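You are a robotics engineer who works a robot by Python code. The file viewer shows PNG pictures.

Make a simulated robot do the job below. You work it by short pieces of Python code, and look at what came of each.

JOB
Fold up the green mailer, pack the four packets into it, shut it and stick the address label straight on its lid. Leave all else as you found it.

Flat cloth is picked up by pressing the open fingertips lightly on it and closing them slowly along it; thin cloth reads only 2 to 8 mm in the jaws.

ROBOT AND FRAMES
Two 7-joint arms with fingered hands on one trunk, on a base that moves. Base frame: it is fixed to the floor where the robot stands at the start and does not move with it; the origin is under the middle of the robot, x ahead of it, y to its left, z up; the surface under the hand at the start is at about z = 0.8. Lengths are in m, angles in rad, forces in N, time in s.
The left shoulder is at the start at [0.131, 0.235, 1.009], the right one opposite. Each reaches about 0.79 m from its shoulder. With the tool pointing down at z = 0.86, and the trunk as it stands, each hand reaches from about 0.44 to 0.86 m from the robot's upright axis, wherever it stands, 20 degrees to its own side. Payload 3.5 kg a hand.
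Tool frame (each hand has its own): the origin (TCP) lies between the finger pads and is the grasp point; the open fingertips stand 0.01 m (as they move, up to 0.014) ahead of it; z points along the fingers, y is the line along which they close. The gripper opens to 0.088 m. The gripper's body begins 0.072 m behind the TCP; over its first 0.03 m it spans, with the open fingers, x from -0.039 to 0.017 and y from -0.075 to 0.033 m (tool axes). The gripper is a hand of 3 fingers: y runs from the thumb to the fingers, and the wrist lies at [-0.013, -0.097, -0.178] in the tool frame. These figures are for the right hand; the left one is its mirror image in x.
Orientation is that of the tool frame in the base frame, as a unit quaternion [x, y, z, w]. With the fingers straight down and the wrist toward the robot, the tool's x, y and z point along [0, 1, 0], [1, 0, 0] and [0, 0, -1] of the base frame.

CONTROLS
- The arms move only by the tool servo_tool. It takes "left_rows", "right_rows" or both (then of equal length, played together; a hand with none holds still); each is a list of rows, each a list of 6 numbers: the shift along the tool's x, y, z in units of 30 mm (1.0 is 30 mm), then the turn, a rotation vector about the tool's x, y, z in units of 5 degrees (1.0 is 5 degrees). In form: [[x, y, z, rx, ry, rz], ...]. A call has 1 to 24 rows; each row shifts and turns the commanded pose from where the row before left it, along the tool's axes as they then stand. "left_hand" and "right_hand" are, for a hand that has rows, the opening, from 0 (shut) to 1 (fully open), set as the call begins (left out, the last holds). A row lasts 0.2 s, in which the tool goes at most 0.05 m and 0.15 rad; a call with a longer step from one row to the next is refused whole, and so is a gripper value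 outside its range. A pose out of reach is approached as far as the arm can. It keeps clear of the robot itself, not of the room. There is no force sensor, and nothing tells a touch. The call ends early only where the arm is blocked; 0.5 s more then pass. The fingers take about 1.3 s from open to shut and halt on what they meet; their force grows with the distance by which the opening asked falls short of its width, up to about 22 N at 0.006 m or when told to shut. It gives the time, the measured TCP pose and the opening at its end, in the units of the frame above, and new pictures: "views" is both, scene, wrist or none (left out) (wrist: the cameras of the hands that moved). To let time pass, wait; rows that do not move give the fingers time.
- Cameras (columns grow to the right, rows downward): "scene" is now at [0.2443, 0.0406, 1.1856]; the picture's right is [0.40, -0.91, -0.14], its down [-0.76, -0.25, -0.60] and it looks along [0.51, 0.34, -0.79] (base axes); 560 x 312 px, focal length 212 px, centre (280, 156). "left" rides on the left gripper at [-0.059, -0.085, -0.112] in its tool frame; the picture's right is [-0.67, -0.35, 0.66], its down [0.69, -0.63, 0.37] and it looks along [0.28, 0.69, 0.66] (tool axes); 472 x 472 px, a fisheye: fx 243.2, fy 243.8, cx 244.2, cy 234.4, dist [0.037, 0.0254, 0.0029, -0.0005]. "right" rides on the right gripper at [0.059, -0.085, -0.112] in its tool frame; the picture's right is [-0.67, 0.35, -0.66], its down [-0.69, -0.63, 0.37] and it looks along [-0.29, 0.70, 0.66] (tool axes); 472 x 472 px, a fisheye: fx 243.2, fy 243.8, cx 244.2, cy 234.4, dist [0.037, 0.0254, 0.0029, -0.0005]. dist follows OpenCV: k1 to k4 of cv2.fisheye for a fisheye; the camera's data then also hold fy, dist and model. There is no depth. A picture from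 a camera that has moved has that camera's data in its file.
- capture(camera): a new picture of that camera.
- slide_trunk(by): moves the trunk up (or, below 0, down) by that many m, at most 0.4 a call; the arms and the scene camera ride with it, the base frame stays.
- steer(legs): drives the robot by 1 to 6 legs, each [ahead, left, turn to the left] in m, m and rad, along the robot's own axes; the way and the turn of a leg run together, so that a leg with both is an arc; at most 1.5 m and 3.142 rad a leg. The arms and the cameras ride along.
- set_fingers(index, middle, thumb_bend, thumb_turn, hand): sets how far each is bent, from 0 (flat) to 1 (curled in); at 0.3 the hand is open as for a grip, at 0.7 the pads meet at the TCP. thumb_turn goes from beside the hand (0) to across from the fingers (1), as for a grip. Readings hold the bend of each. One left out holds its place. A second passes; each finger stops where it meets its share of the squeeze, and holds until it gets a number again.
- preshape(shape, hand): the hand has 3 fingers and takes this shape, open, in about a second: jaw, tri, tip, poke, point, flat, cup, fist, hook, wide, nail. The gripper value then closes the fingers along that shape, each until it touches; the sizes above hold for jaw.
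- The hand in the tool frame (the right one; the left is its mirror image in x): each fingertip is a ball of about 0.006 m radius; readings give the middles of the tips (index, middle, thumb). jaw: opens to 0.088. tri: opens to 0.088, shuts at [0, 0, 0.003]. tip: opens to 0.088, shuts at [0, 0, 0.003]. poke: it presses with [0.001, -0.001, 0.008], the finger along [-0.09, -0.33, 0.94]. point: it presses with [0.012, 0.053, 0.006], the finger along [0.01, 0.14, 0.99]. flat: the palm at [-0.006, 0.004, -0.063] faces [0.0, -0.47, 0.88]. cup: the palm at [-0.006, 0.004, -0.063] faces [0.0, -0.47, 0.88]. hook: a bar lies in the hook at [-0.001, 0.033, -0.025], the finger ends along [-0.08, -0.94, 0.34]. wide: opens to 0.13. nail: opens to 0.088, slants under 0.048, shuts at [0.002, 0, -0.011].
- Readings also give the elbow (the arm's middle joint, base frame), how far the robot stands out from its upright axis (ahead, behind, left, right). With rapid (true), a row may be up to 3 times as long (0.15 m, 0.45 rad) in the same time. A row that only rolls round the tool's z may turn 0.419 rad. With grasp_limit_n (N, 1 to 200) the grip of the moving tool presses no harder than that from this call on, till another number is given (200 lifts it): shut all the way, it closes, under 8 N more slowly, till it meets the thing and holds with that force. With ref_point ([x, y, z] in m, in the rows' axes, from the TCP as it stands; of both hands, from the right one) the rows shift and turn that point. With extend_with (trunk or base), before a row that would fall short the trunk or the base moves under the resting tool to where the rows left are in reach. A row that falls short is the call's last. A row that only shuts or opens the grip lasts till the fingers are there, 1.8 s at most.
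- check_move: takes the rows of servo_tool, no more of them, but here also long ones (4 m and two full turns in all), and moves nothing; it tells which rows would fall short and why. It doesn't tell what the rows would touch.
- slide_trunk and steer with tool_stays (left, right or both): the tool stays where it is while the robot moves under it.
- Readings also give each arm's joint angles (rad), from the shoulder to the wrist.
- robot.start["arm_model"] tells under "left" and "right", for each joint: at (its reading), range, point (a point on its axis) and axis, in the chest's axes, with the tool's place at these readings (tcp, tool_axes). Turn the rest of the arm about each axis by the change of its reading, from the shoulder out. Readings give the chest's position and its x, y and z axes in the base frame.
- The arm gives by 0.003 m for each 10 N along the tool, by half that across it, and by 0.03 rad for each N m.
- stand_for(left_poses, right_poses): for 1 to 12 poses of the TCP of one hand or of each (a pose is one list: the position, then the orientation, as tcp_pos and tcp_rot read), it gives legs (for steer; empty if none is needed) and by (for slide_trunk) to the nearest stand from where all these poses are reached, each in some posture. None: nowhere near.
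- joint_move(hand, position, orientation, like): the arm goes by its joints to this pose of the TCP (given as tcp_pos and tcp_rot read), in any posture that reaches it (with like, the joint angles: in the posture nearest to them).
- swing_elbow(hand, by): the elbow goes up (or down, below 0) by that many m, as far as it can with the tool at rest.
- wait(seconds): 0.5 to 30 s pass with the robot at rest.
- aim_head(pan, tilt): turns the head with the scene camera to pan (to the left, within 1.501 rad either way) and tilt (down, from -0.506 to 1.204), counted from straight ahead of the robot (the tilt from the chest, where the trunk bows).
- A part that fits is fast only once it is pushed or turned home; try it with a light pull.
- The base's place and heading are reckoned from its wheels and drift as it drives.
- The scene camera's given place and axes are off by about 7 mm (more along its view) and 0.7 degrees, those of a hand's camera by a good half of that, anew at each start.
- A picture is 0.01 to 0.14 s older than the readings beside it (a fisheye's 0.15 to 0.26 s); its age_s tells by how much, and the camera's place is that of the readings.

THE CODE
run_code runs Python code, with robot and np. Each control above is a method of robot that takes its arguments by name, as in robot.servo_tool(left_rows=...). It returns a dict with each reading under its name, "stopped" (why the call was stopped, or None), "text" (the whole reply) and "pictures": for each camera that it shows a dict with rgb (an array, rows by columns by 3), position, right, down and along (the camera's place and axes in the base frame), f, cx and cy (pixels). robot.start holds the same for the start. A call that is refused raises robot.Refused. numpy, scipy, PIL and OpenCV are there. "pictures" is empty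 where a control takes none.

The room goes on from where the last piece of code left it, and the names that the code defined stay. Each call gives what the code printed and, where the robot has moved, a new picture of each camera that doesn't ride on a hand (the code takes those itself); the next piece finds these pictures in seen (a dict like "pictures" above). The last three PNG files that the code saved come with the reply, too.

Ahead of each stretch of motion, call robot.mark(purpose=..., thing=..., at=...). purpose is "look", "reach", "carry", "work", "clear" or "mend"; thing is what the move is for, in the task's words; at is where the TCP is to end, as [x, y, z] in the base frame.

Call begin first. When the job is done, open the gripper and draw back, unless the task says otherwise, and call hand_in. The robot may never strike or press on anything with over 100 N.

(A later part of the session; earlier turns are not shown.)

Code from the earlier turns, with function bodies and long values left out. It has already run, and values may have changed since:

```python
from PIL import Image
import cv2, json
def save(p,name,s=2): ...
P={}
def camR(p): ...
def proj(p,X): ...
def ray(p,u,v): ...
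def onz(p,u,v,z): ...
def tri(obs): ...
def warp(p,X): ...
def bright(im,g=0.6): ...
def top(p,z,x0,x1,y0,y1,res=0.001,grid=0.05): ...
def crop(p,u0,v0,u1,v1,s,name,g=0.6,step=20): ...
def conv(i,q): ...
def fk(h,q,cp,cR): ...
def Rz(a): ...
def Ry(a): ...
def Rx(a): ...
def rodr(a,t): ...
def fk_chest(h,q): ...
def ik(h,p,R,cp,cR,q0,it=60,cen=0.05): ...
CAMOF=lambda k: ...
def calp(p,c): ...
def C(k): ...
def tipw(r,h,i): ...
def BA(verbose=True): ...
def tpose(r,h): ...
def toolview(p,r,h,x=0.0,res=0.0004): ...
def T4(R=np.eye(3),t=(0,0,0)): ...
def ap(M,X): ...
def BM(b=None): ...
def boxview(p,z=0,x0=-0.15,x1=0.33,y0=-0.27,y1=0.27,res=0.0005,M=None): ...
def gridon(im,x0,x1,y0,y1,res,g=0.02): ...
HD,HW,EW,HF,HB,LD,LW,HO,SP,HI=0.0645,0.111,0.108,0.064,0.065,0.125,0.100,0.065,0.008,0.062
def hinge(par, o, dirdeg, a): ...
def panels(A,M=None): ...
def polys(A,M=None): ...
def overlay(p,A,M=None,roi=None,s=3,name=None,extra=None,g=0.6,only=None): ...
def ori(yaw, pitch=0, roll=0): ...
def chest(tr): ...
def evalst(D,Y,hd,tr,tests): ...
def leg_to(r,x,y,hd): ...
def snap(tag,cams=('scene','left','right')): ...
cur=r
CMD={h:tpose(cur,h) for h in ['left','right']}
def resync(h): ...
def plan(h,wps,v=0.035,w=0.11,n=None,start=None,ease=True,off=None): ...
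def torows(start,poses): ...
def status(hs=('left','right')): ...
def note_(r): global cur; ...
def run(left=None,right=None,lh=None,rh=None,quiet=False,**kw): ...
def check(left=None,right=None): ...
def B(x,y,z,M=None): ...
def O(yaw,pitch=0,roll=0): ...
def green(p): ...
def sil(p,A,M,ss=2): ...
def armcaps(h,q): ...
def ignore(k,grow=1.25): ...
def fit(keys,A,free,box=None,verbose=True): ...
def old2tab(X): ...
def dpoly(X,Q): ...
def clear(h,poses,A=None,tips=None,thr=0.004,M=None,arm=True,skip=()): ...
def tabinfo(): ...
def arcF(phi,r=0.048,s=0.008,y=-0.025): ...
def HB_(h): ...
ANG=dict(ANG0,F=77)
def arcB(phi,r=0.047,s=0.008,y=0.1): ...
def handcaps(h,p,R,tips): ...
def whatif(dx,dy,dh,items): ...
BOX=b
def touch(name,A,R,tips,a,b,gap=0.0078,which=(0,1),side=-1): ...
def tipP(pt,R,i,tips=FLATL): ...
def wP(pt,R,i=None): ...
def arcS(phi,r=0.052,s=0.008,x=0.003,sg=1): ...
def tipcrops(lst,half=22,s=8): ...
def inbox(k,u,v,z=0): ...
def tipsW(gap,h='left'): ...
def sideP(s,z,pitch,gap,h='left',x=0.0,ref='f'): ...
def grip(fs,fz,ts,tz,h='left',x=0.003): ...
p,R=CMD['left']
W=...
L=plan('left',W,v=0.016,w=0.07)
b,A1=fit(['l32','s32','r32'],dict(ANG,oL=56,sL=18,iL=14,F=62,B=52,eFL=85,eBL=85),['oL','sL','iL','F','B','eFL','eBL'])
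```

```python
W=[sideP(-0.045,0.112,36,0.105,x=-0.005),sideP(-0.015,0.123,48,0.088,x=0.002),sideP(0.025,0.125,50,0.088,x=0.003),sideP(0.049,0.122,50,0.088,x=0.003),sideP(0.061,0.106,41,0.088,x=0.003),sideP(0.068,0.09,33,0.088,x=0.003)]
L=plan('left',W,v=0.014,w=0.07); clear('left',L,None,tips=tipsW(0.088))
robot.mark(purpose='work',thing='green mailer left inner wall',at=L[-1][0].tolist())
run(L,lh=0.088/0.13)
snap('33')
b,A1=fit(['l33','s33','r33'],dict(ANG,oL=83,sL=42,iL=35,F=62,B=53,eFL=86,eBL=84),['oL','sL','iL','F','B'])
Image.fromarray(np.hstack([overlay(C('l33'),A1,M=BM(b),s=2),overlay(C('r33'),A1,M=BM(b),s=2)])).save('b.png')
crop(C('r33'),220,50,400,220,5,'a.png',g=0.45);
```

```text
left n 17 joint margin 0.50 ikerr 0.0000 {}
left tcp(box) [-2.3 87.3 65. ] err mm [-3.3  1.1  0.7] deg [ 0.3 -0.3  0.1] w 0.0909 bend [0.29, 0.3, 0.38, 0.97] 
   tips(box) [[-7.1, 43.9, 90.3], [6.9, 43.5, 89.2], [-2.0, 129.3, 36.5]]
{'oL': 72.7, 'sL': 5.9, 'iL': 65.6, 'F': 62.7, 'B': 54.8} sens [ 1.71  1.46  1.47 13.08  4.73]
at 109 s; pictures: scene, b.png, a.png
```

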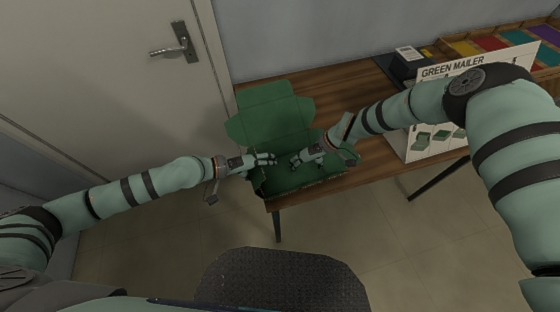

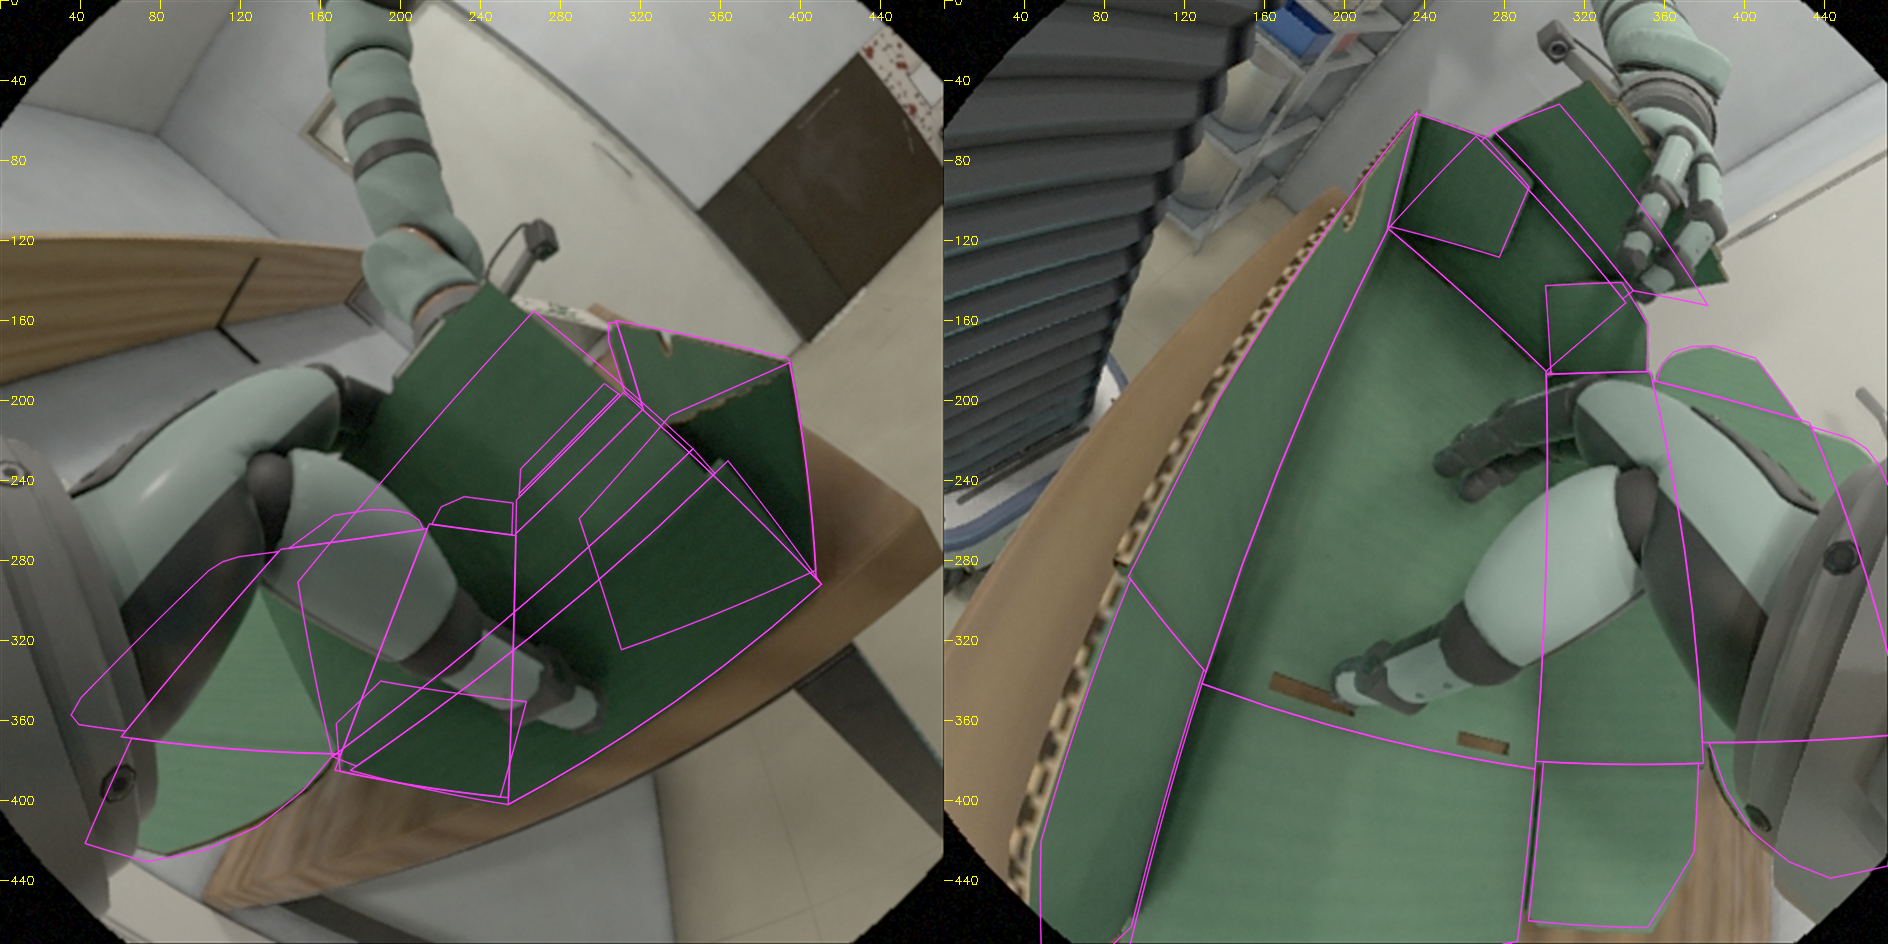

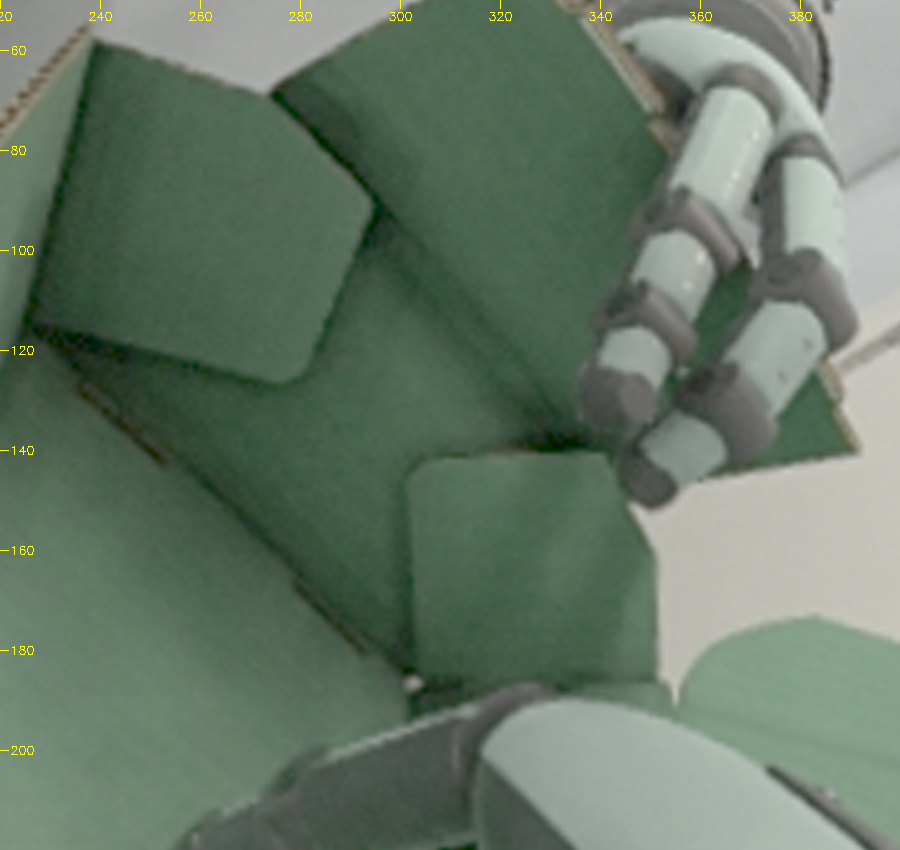

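```python
b,A1=fit(['l33','s33','r33'],dict(ANG,oL=72,sL=25,iL=20,F=62.5,B=54,eFL=86,eBL=84),['oL','sL','iL'])
def section(A,hands,name='a.png',sg=1,size=(-0.13,0.13,-0.03,0.19),res=0.0004,M=None):
    s0,s1,z0,z1=size; im=np.full((int((z1-z0)/res),int((s1-s0)/res),3),255,np.uint8); Mi=np.linalg.inv(BM())
    f=lambda X:(int(((HW-sg*X[1])-s0)/res),int((z1-X[2])/res))
    for g in np.arange(-0.12,0.2,0.02):
        cv2.line(im,f((0,sg*(HW-g),z0)),f((0,sg*(HW-g),z1)),(225,225,225),1); cv2.line(im,f((0,sg*(HW-s0),g)),f((0,sg*(HW-s1),g)),(225,225,225),1)
        cv2.putText(im,'%d'%round(g*1000),f((0,sg*(HW-g),z0+0.002)),0,0.35,(0,0,0),1); cv2.putText(im,'%d'%round(g*1000),f((0,sg*(HW-s0),g)),0,0.35,(0,0,0),1)
    for (h,p,R,tips),col in zip(hands,[(150,200,190),(200,170,150),(160,160,220),(220,200,120)]):
        for a,b_,r_,n in handcaps(h,p,R,tips):
            if n!='cam': cv2.line(im,f(ap(Mi,a)),f(ap(Mi,b_)),col,int(2*r_/res))
    for Ai in (A if isinstance(A,list) else [A]):
        n='L' if sg>0 else 'R'
        for k,Q in polys(Ai).items():
            if k in('base','o'+n,'s'+n,'i'+n,'eF'+n,'eB'+n): cv2.polylines(im,[np.array([f(X) for X in Q])],True,(0,120,0) if k[0]!='e' else (200,0,0),2)
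    Image.fromarray(im).save(name); return im
section(A1,[('left',*tpose(cur,'left'),cur['left_fingertips'])])
Image.fromarray(np.hstack([overlay(C('l33'),A1,s=2),overlay(C('r33'),A1,s=2)])).save('b.png')
```

```text
{'oL': 72.6, 'sL': 46.6, 'iL': 5.4} sens [1.72 1.09 0.78]
at 109 s; pictures: a.png, b.png
```

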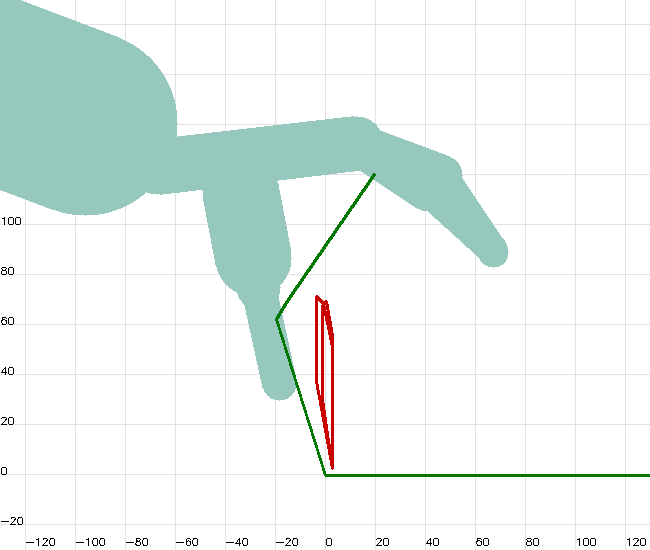

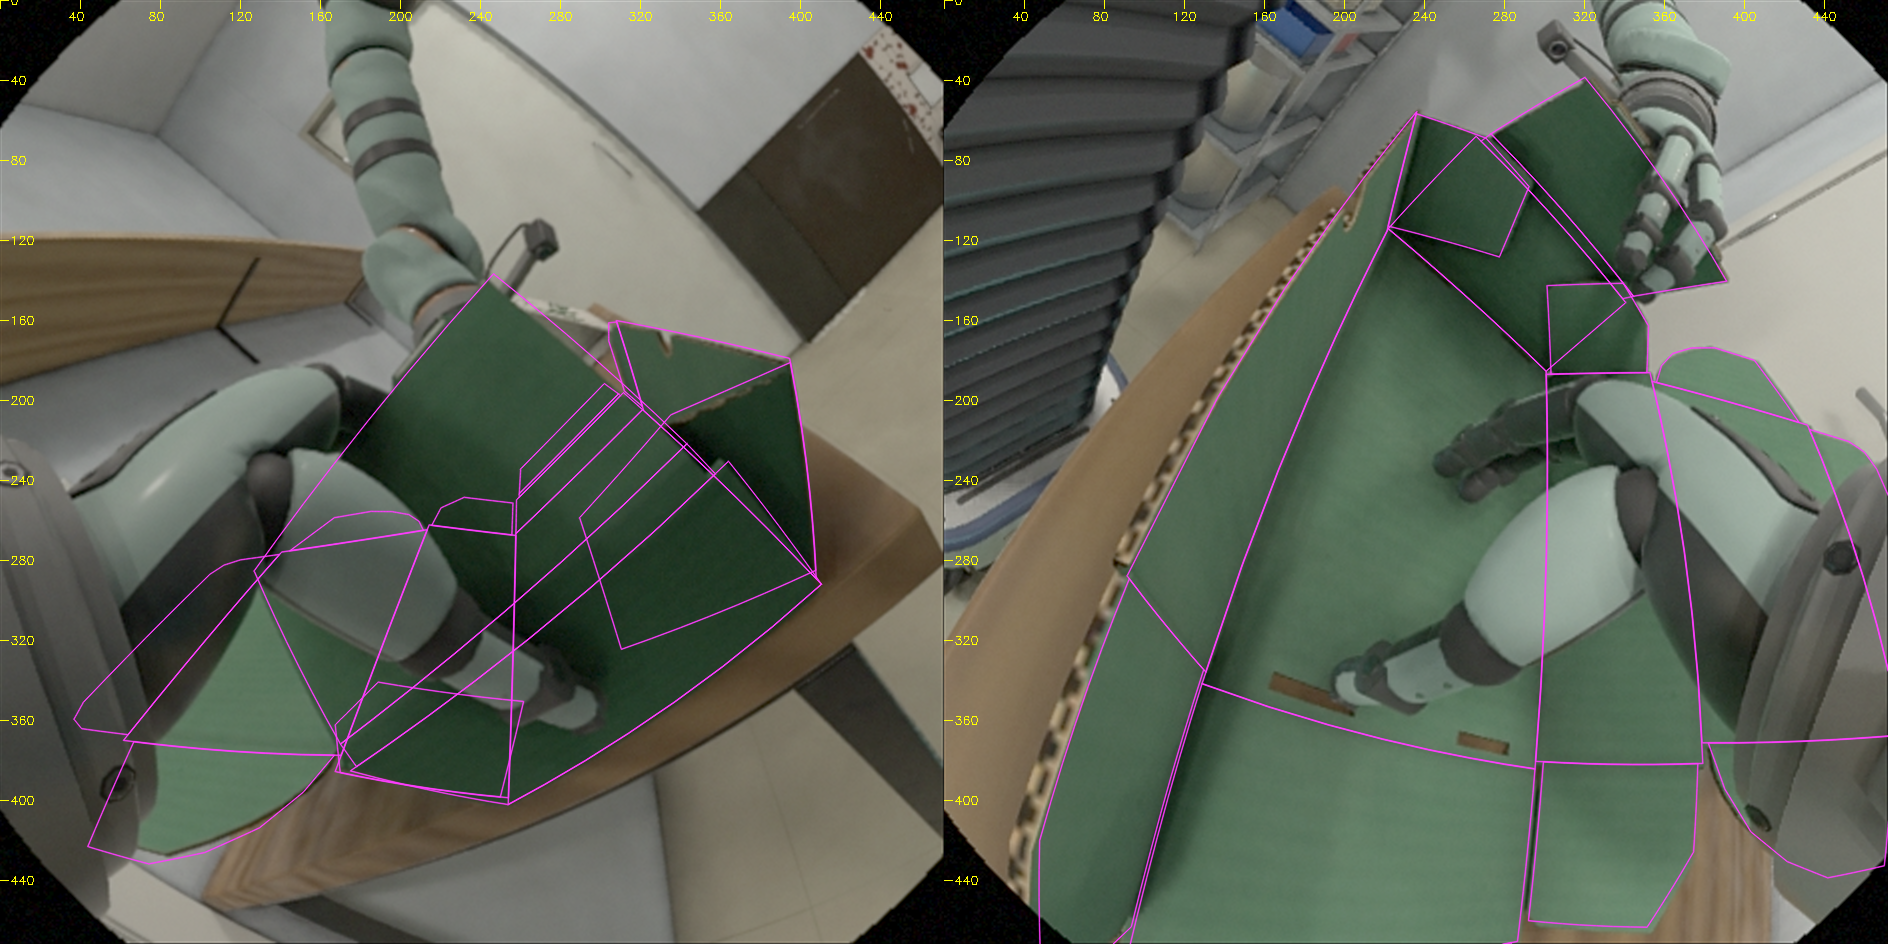

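```python
run(plan('left',[sideP(0.070,0.073,33,0.088,x=0.003)],v=0.007))
snap('34')
b,A1=fit(['l34','s34','r34'],dict(ANG,oL=78,sL=42,iL=35,F=62.5,B=54,eFL=86,eBL=84),['oL','sL','iL'])
section(A1,[('left',*tpose(cur,'left'),cur['left_fingertips'])])
Image.fromarray(np.hstack([overlay(C('l34'),A1,s=2),overlay(C('r34'),A1,s=2)])).save('b.png')
```

```text
left tcp(box) [-1.5 90.7 52.4] err mm [-2.5  6.5  5.1] deg [ 0.8 -0.   0.3] w 0.0871 bend [0.29, 0.32, 0.06, 0.97] 
   tips(box) [[-7.4, 46.7, 77.9], [8.3, 48.8, 73.9], [-1.6, 142.9, 23.7]]
{'oL': 64.6, 'sL': 31.5, 'iL': 43.6} sens [2.96 1.26 1.12]
at 110 s; pictures: scene, a.png, b.png
```

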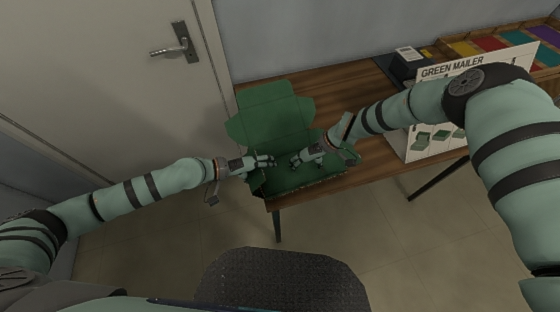

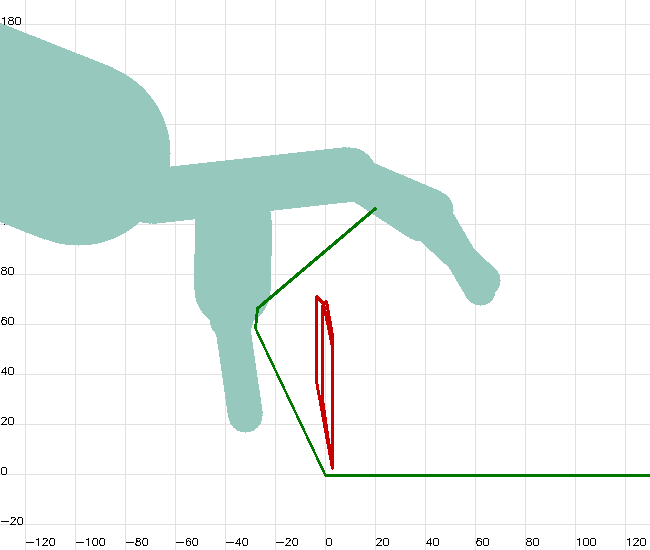

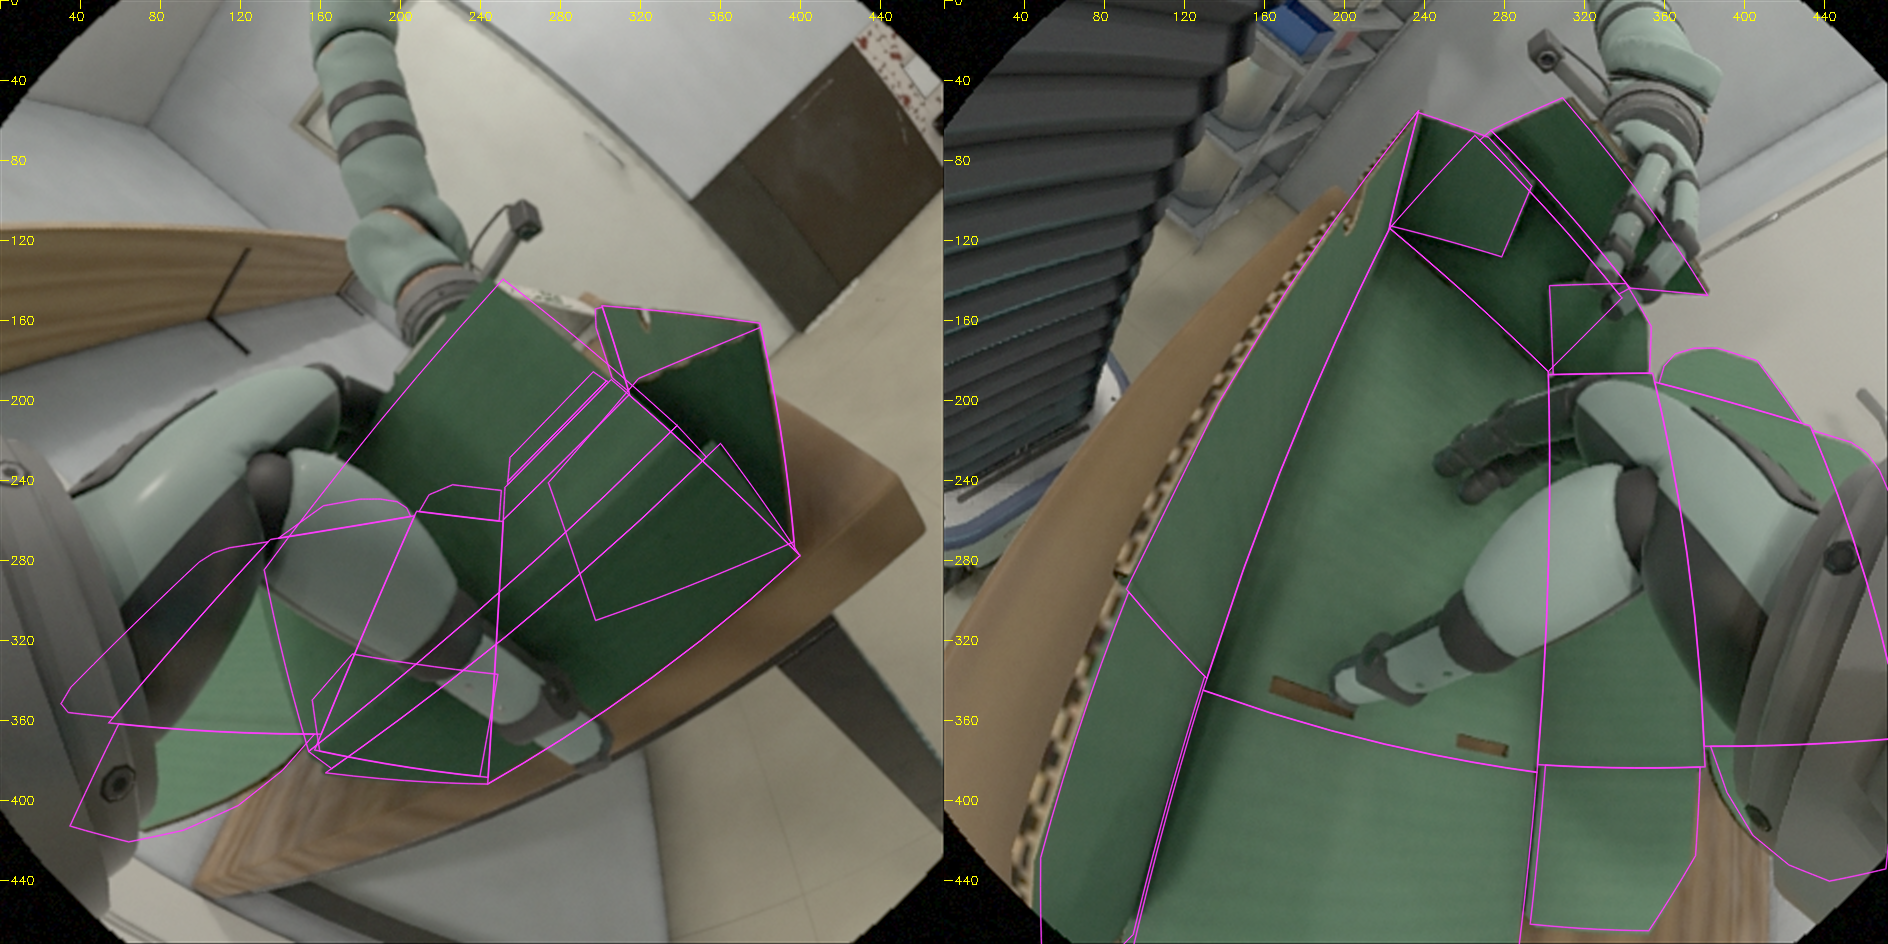

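```python
robot.mark(purpose='mend',thing='green mailer left inner wall',at=sideP(0.074,0.087,33,0.088)[0].tolist())
run(plan('left',[sideP(0.062,0.095,33,0.088,x=0.003),sideP(0.060,0.116,35,0.088,x=0.003),sideP(0.056,0.133,47,0.088,x=0.003),sideP(0.055,0.125,50,0.088,x=0.003)],v=0.013,w=0.07))
snap('35')
b,A1=fit(['l35','s35','r35'],dict(ANG,oL=86,sL=22,iL=20,F=62.5,B=54,eFL=88,eBL=88),['oL','sL','iL'])
section(A1,[('left',*tpose(cur,'left'),cur['left_fingertips'])])
Image.fromarray(np.hstack([overlay(C('l35'),A1,s=1.5),overlay(C('r35'),A1,s=1.5)])).save('b.png')
```

```text
left tcp(box) [-0.9 91.8 89.3] err mm [-1.9  2.   1.5] deg [-0.1 -0.3 -0.1] w 0.088 bend [0.3, 0.3, 0.3, 0.97] 
   tips(box) [[-6.2, 57.9, 126.5], [8.1, 57.0, 124.4], [-0.6, 123.2, 50.3]]
{'oL': 84.6, 'sL': 33.6, 'iL': 4.0} sens [1.94 1.09 0.82]
at 113 s; pictures: scene, a.png, b.png
```

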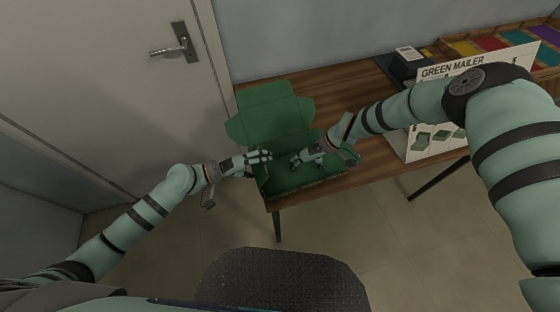

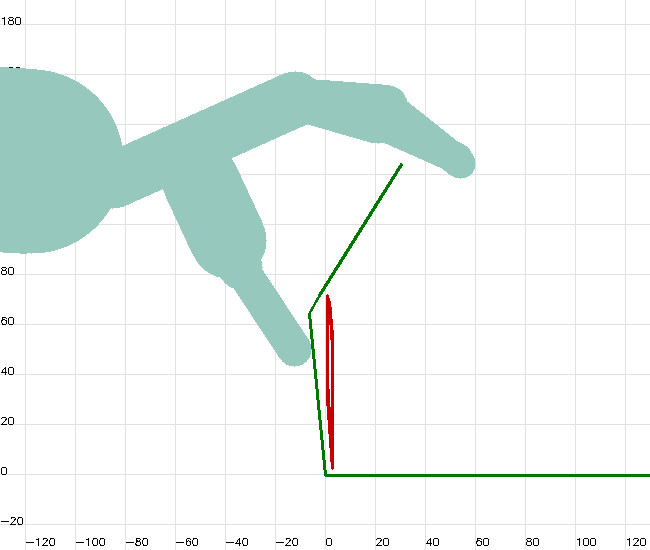

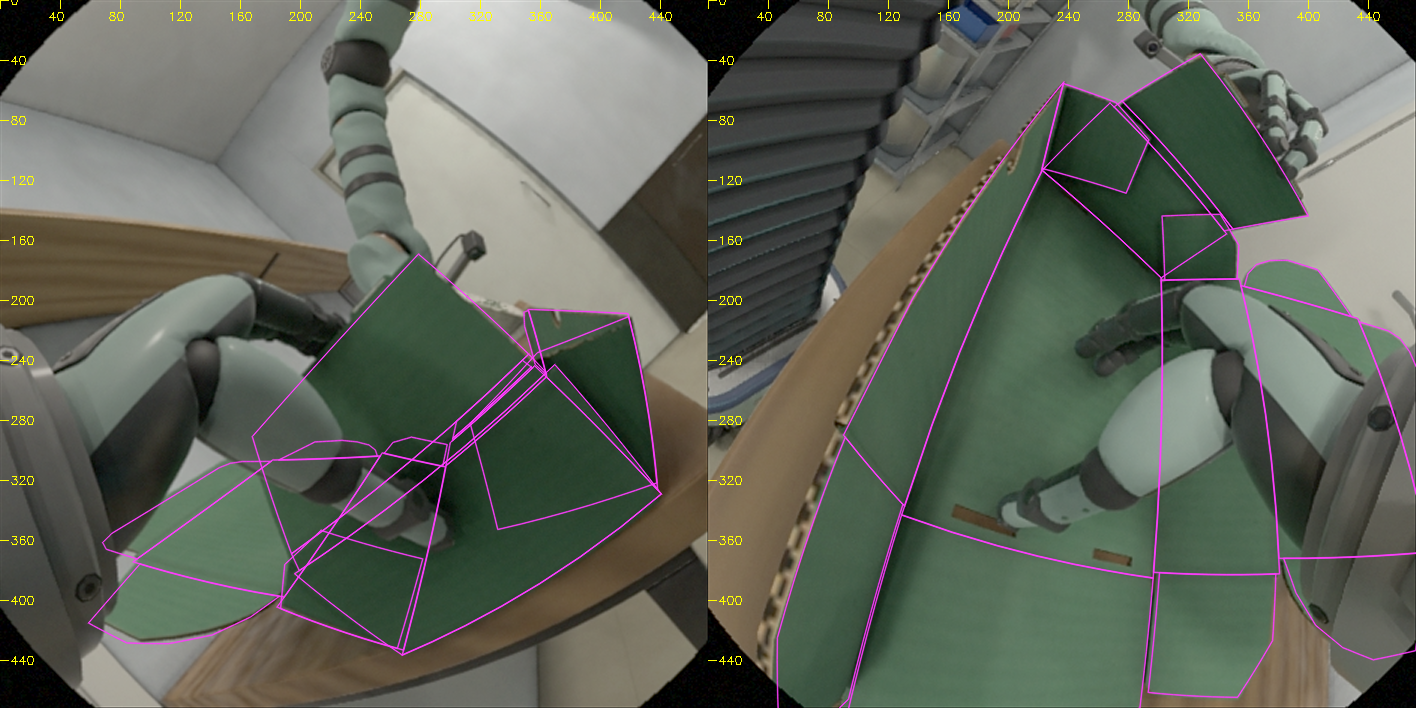

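```python
W=[sideP(0.047,0.130,55,0.088,x=0.003),sideP(0.054,0.120,50,0.088,x=0.003),sideP(0.060,0.111,45.5,0.088,x=0.003),sideP(0.067,0.097,40,0.088,x=0.003),sideP(0.069,0.090,38,0.088,x=0.003)]
for p,R in W: print((ap(np.linalg.inv(BM()),p+R@np.array(tipsW(0.088)[2]))*1000).round(1))
robot.mark(purpose='work',thing='green mailer left inner wall',at=W[-1][0].tolist())
run(plan('left',W,v=0.008,w=0.06))
snap('36')
b,A1=fit(['l36','s36','r36'],dict(ANG,oL=85,sL=42,iL=32,F=62.5,B=54,eFL=88,eBL=88),['oL','sL','iL'])
section(A1,[('left',*tpose(cur,'left'),cur['left_fingertips'])])
Image.fromarray(np.hstack([overlay(C('l36'),A1,s=1.5),overlay(C('r36'),A1,s=1.5)])).save('b.png')
```

```text
[  1.  122.6  48. ]
[  1.  122.5  43.5]
[  1.  122.3  39.8]
[  1.  121.8  33. ]
[  1.  122.   28.8]
left tcp(box) [-1.7 84.3 62.8] err mm [-2.7  1.5  2.2] deg [-0.  -0.3  0.3] w 0.0826 bend [0.31, 0.3, 0.36, 0.97] 
   tips(box) [[-6.6, 43.3, 92.0], [7.6, 43.0, 89.9], [-2.2, 123.9, 31.0]]
{'oL': 77.7, 'sL': 61.8, 'iL': 8.6} sens [2.36 2.29 2.02]
at 115 s; pictures: scene, a.png, b.png
```

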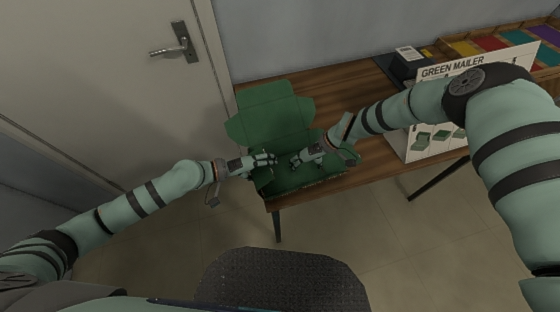

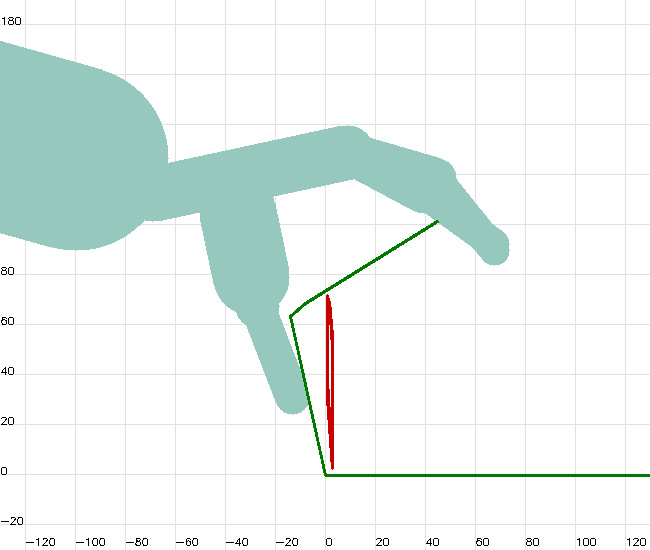

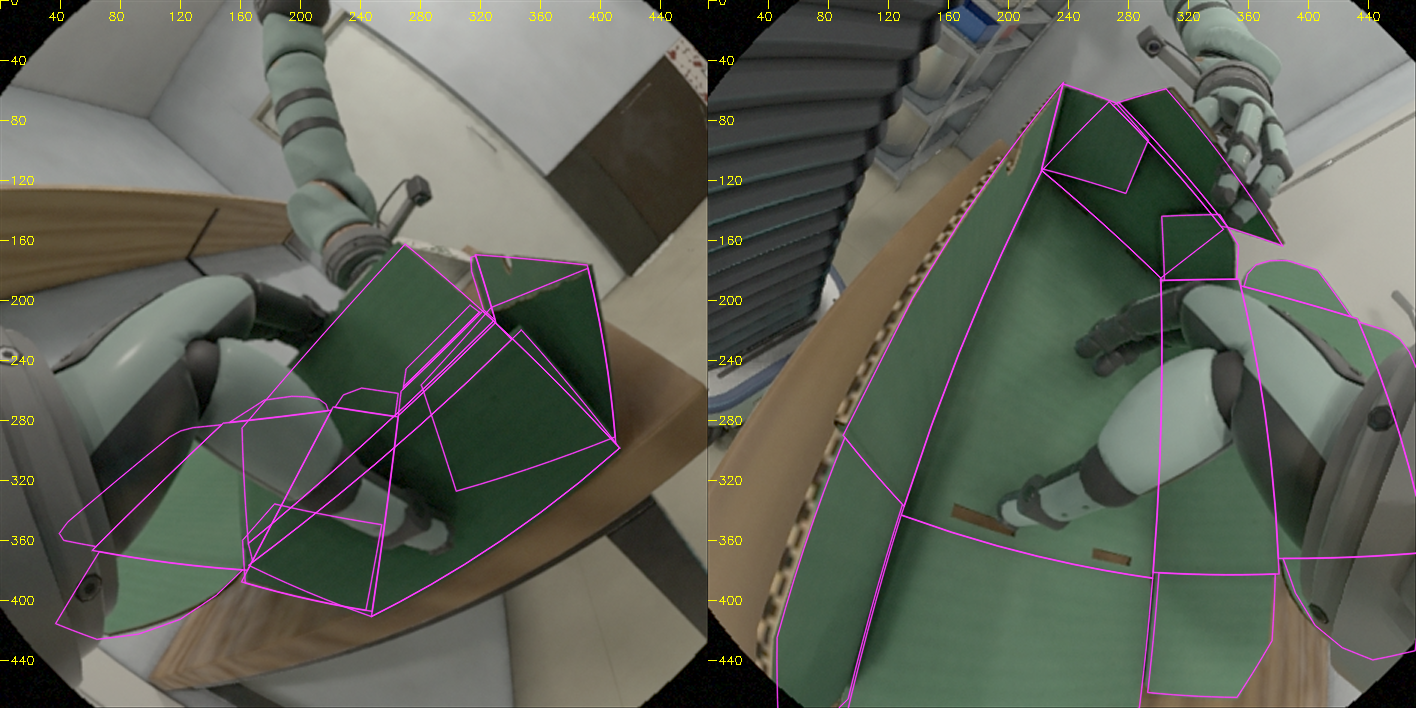

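```python
ANG.update(oL=78,sL=45,iL=25,F=62.5,B=54,eFL=86,eBL=86)
JAWR=[[0.0056,0.0492,0.0022],[-0.0088,0.0504,0.0033],[0.0003,-0.05,0.0013]]; JM=np.mean(JAWR[:2],0)
def rP(pt,R,off=JM): return (B(*pt)-R@off,R)
W=[(B(-0.013,-0.052,0.03),O(72)),(B(-0.035,-0.056,0.078),O(45,-10)),rP((-0.026,-0.05,0.05),O(16,-22)),rP((-0.022,-0.05,0.022),O(12,-25)),rP((-0.022,-0.05,0.0),O(12,-25))]
Rr=plan('right',W,v=0.02,w=0.11); clear('right',Rr,ANG,tips=JAWR,skip=['table','base']); check(None,Rr)
def handgap(Ls,Rs,tl=None,tr=None):
    best=(9,)
    for i in range(max(len(Ls),len(Rs))):
        a=handcaps('left',*Ls[min(i,len(Ls)-1)],tl or cur['left_fingertips']); b_=handcaps('right',*Rs[min(i,len(Rs)-1)],tr or cur['right_fingertips'])
        Xa=np.concatenate([np.linspace(c[0],c[1],6) for c in a]); Xb=np.concatenate([np.linspace(c[0],c[1],6) for c in b_])
        d=np.linalg.norm(Xa[:,None]-Xb[None],axis=2)-np.repeat([c[2] for c in a],6)[:,None]-np.repeat([c[2] for c in b_],6)[None]
        j,k=np.unravel_index(d.argmin(),d.shape)
        if d.min()<best[0]: best=(round(d.min(),3),i,a[j//6][3],b_[k//6][3])
    print('hand gap',best)
handgap([CMD['left']],Rr,tr=JAWR)
```

```text
right n 15 joint margin 0.02 ikerr 0.1251 {'F/tip2': (np.float64(-3.2), 14)}
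right every row is in reach
right fingertips at the last pose, as now bent (base frame): [[0.274, 0.404, 0.806], [0.281, 0.392, 0.806], [0.207, 0.362, 0.843]]
hand gap (np.float64(0.039), 2, 'tip1', 'f1')
at 115 s; pictures: scene
```

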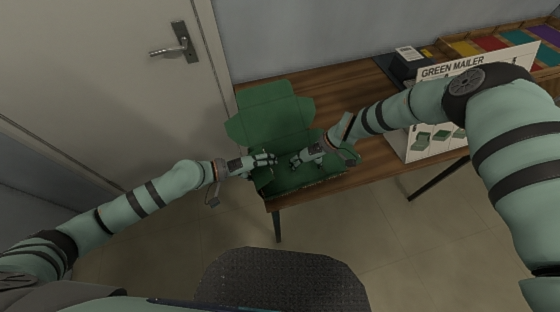

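```python
import inspect
status()
print(ANG)
print(BOX)
for p,R in Rr: print(np.round(ap(np.linalg.inv(BM()),p),4))
```

```text
left tcp(box) [-1.7 84.3 62.8] err mm [-2.7  1.5  2.2] deg [-0.  -0.3  0.3] w 0.0826 bend [0.31, 0.3, 0.36, 0.97] 
   tips(box) [[-6.6, 43.3, 92.0], [7.6, 43.0, 89.9], [-2.2, 123.9, 31.0]]
right tcp(box) [-16.3 -56.6  10.6] err mm [-2.9 -0.3 10.1] deg [ 0.9 -0.9  0. ] w 0.0742 bend [0.36, 0.36, 0.36, 0.98] 
   tips(box) [[-8.5, -12.7, 8.1], [4.3, -16.4, 8.7], [-28.2, -99.4, 6.8]]
{'F': 62.5, 'B': 54, 'lid': -18, 'flap': 0, 'eFL': 86, 'eFR': 0, 'eBL': 86, 'eBR': 0, 'wL': 0, 'wR': 0, 'oL': 78, 'oR': 0, 'sL': 45, 'sR': 0, 'iL': 25, 'iR': 0}
{'x': 0.2906, 'y': 0.456, 'z': 0.8025, 'h': 16.6}
[-0.0131 -0.0547  0.0093]
[-0.0129 -0.0523  0.0254]
[-0.0143 -0.0521  0.0405]
[-0.0182 -0.0527  0.055 ]
[-0.0237 -0.0539  0.0673]
[-0.03   -0.0551  0.0756]
[-0.036  -0.0562  0.078 ]
[-0.0438 -0.0573  0.0777]
[-0.053  -0.0586  0.0769]
[-0.0618 -0.0598  0.0755]
[-0.0681 -0.0607  0.0734]
[-0.0695 -0.0607  0.0696]
[-0.0654 -0.0576  0.0477]
[-0.0653 -0.0576  0.0316]
[-0.0653 -0.0576  0.0235]
at 115 s; pictures: none, as the robot has not moved
```

```python
from PIL import Image
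snap('37')
for k in ['s37','l37','r37']:
    im=Image.fromarray(P[k]['rgb']); im=im.resize((im.width*2,im.height*2),Image.LANCZOS); im.save(k+'.png')
```

```text
at 115 s; pictures: s37.png, l37.png, r37.png
```

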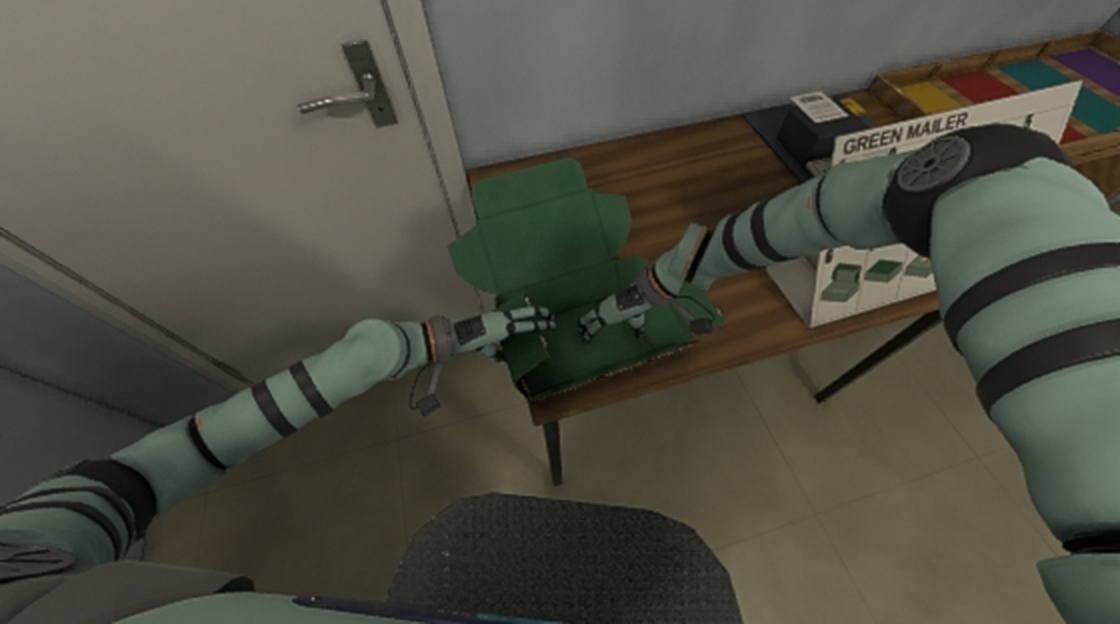

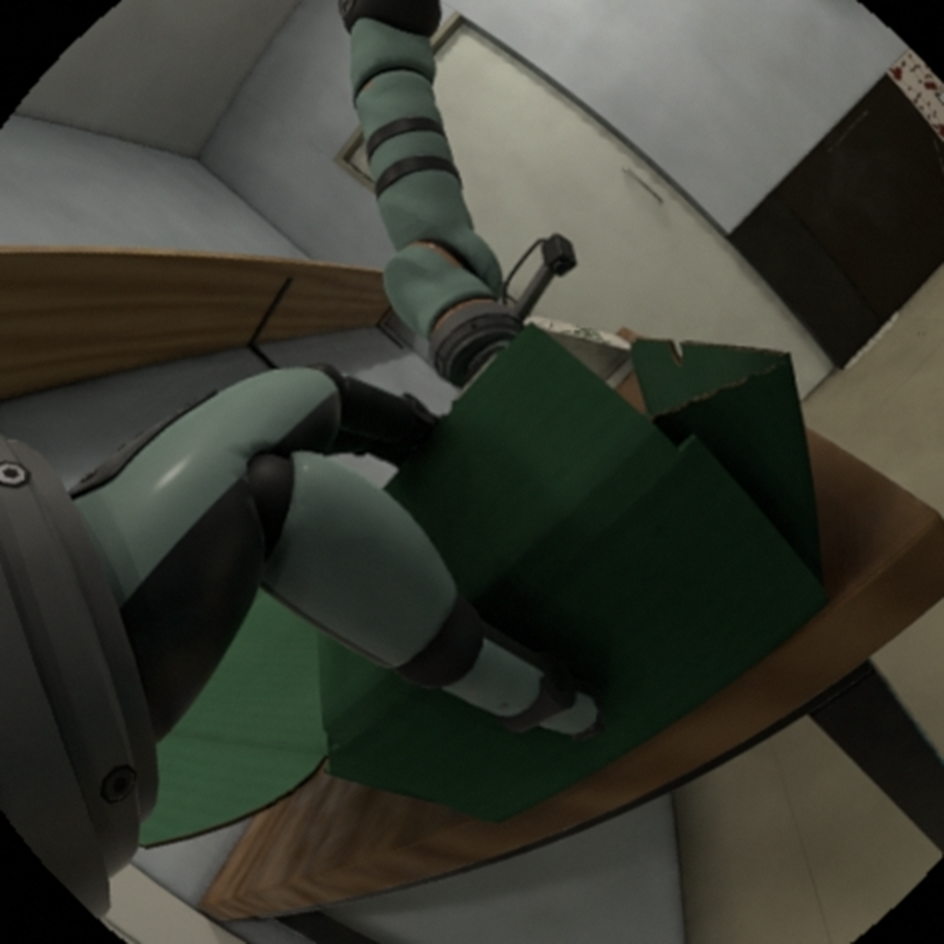

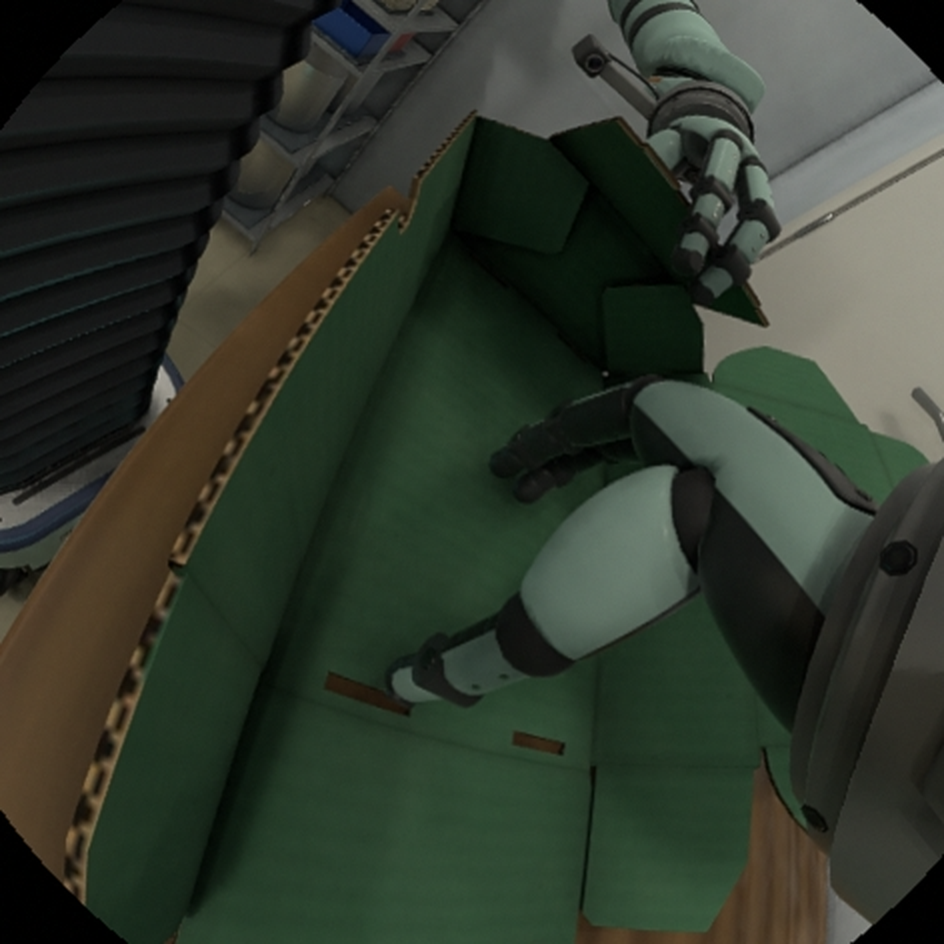

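```python
print(check(right=Rr))
print(np.round(cur['right_joint angles'],2))
print([ (j['range']) for j in robot.start['arm_model']['right']['joints']] if 'joints' in robot.start['arm_model']['right'] else robot.start['arm_model']['right'].keys())
clear('right',Rr,ANG,tips=None)
handgap([CMD['left']],Rr)
```

```text
right every row is in reach
right fingertips at the last pose, as now bent (base frame): [[0.274, 0.404, 0.806], [0.281, 0.392, 0.806], [0.207, 0.362, 0.843]]
None
[ 1.61  0.43 -2.34  1.27  0.15  0.58  0.89]
dict_keys(['at', 'range', 'point', 'axis', 'slides', 'tcp', 'tool_axes'])
right n 15 joint margin 0.02 ikerr 0.1251 {'table/tip0': (np.float64(-1.9), 14), 'table/tip1': (np.float64(-1.5), 14), 'table/tip2': (np.float64(2.1), 0), 'base/tip0': (np.float64(-4.4), 14), 'base/tip1': (np.float64(-4.0), 14), 'base/tip2': (np.float64(-0.4), 0), 'F/tip2': (np.float64(-5.5), 14)}
hand gap (np.float64(0.04), 2, 'tip1', 'f1')
at 115 s; pictures: scene
```

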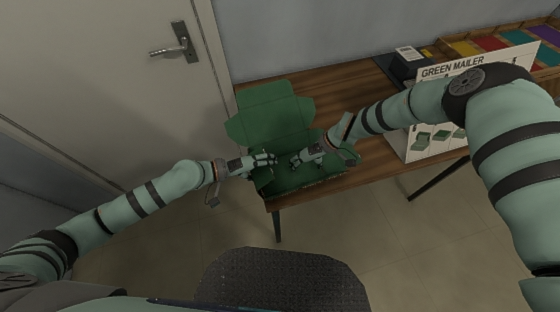

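```python
robot.mark(purpose='reach',thing='front wall of the green mailer',at=[float(x) for x in Rr[-1][0]])
r=run(right=Rr,rh=1.0)
print(np.round(cur['right_joint angles'],2), cur['right_elbow'] if 'right_elbow' in cur else [k for k in cur.keys()])
snap('38')
for k in ['l38','r38']:
    im=Image.fromarray(P[k]['rgb']); im=im.resize((im.width*2,im.height*2),Image.LANCZOS); im.save(k+'.png')
```

```text
right tcp(box) [-64.8 -57.9  28.4] err mm [ 0.5 -0.3  4.9] deg [-0.1 -0.8  0.5] w 0.0848 bend [0.32, 0.34, 0.3, 0.97] 
   tips(box) [[-25.3, -44.3, 6.6], [-23.9, -58.6, 6.1], [-109.9, -67.0, 47.9]]
[ 1.9   0.3  -2.48  1.68  1.44 -0.27  1.3 ] [0.1643, 0.27, 1.2947]
at 119 s; pictures: scene, l38.png, r38.png
```

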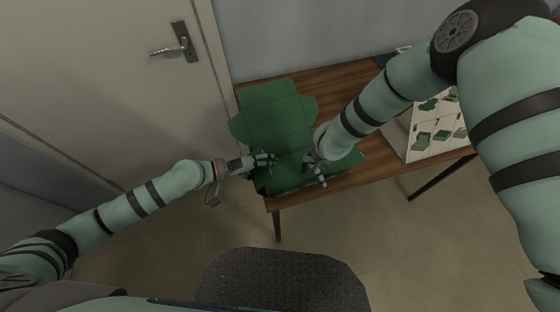

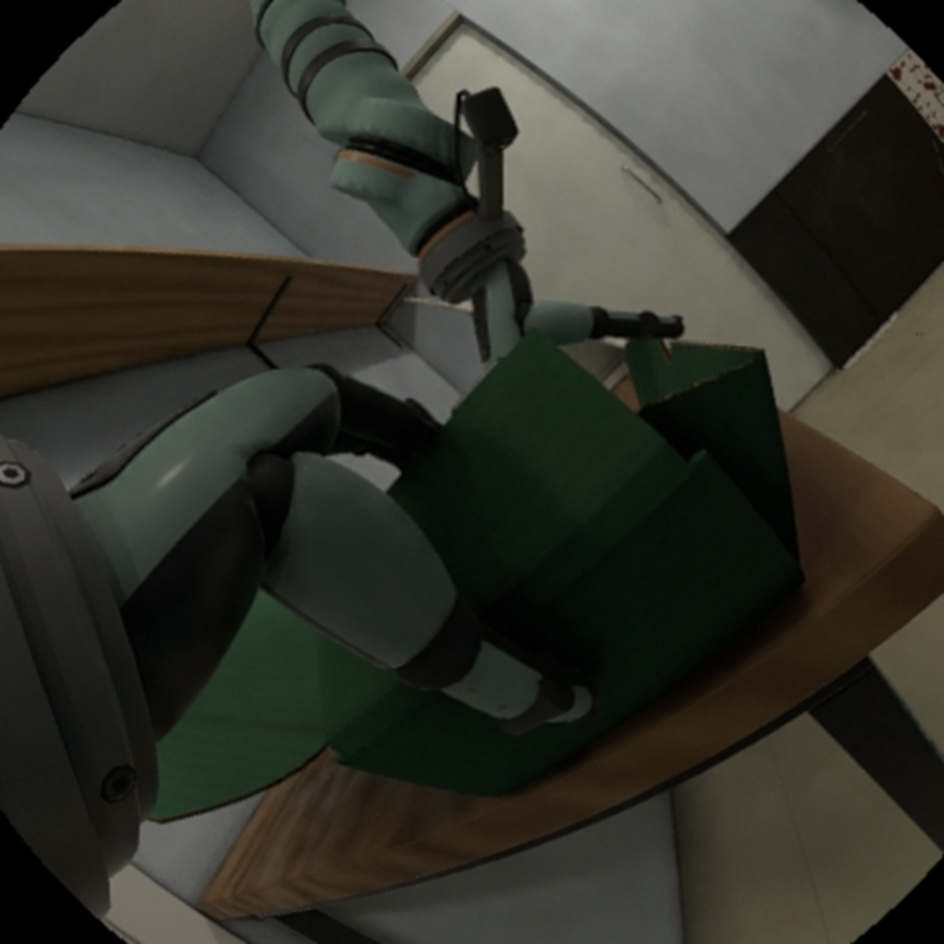

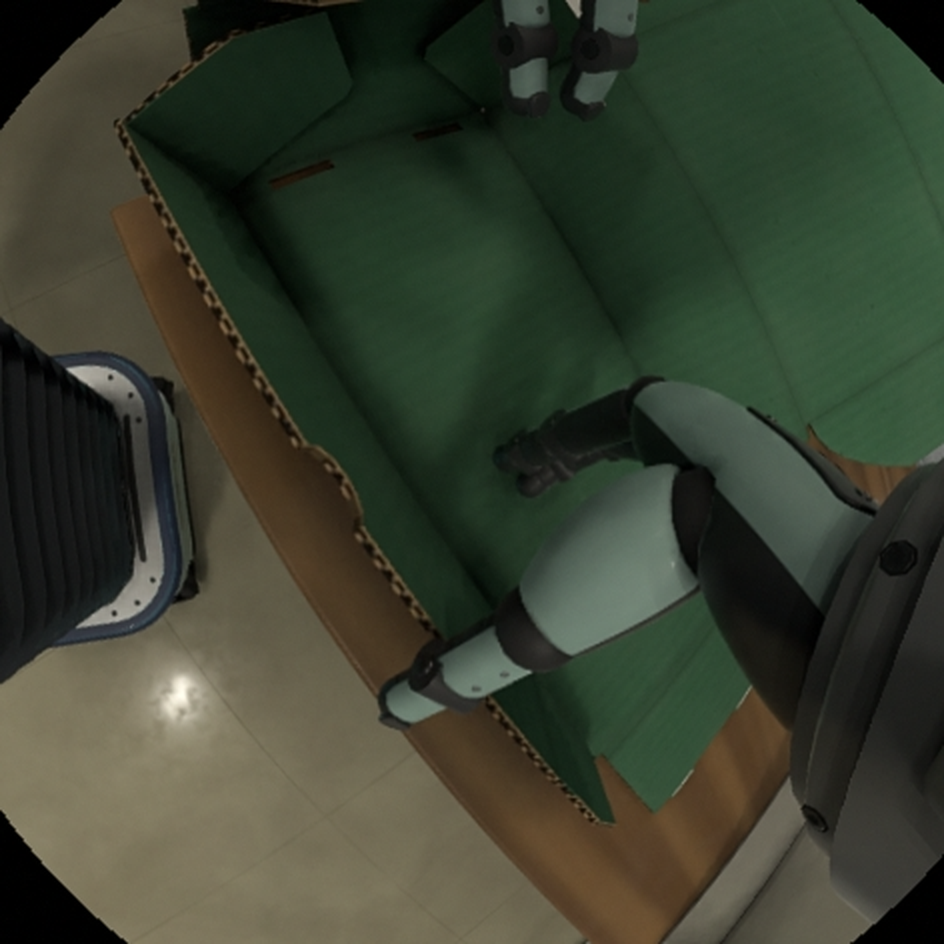

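```python
overlay(C('r38'),ANG,name='a.png',s=2)
overlay(C('l38'),ANG,name='b.png',s=2)
```

```text
at 119 s; pictures: a.png, b.png
```

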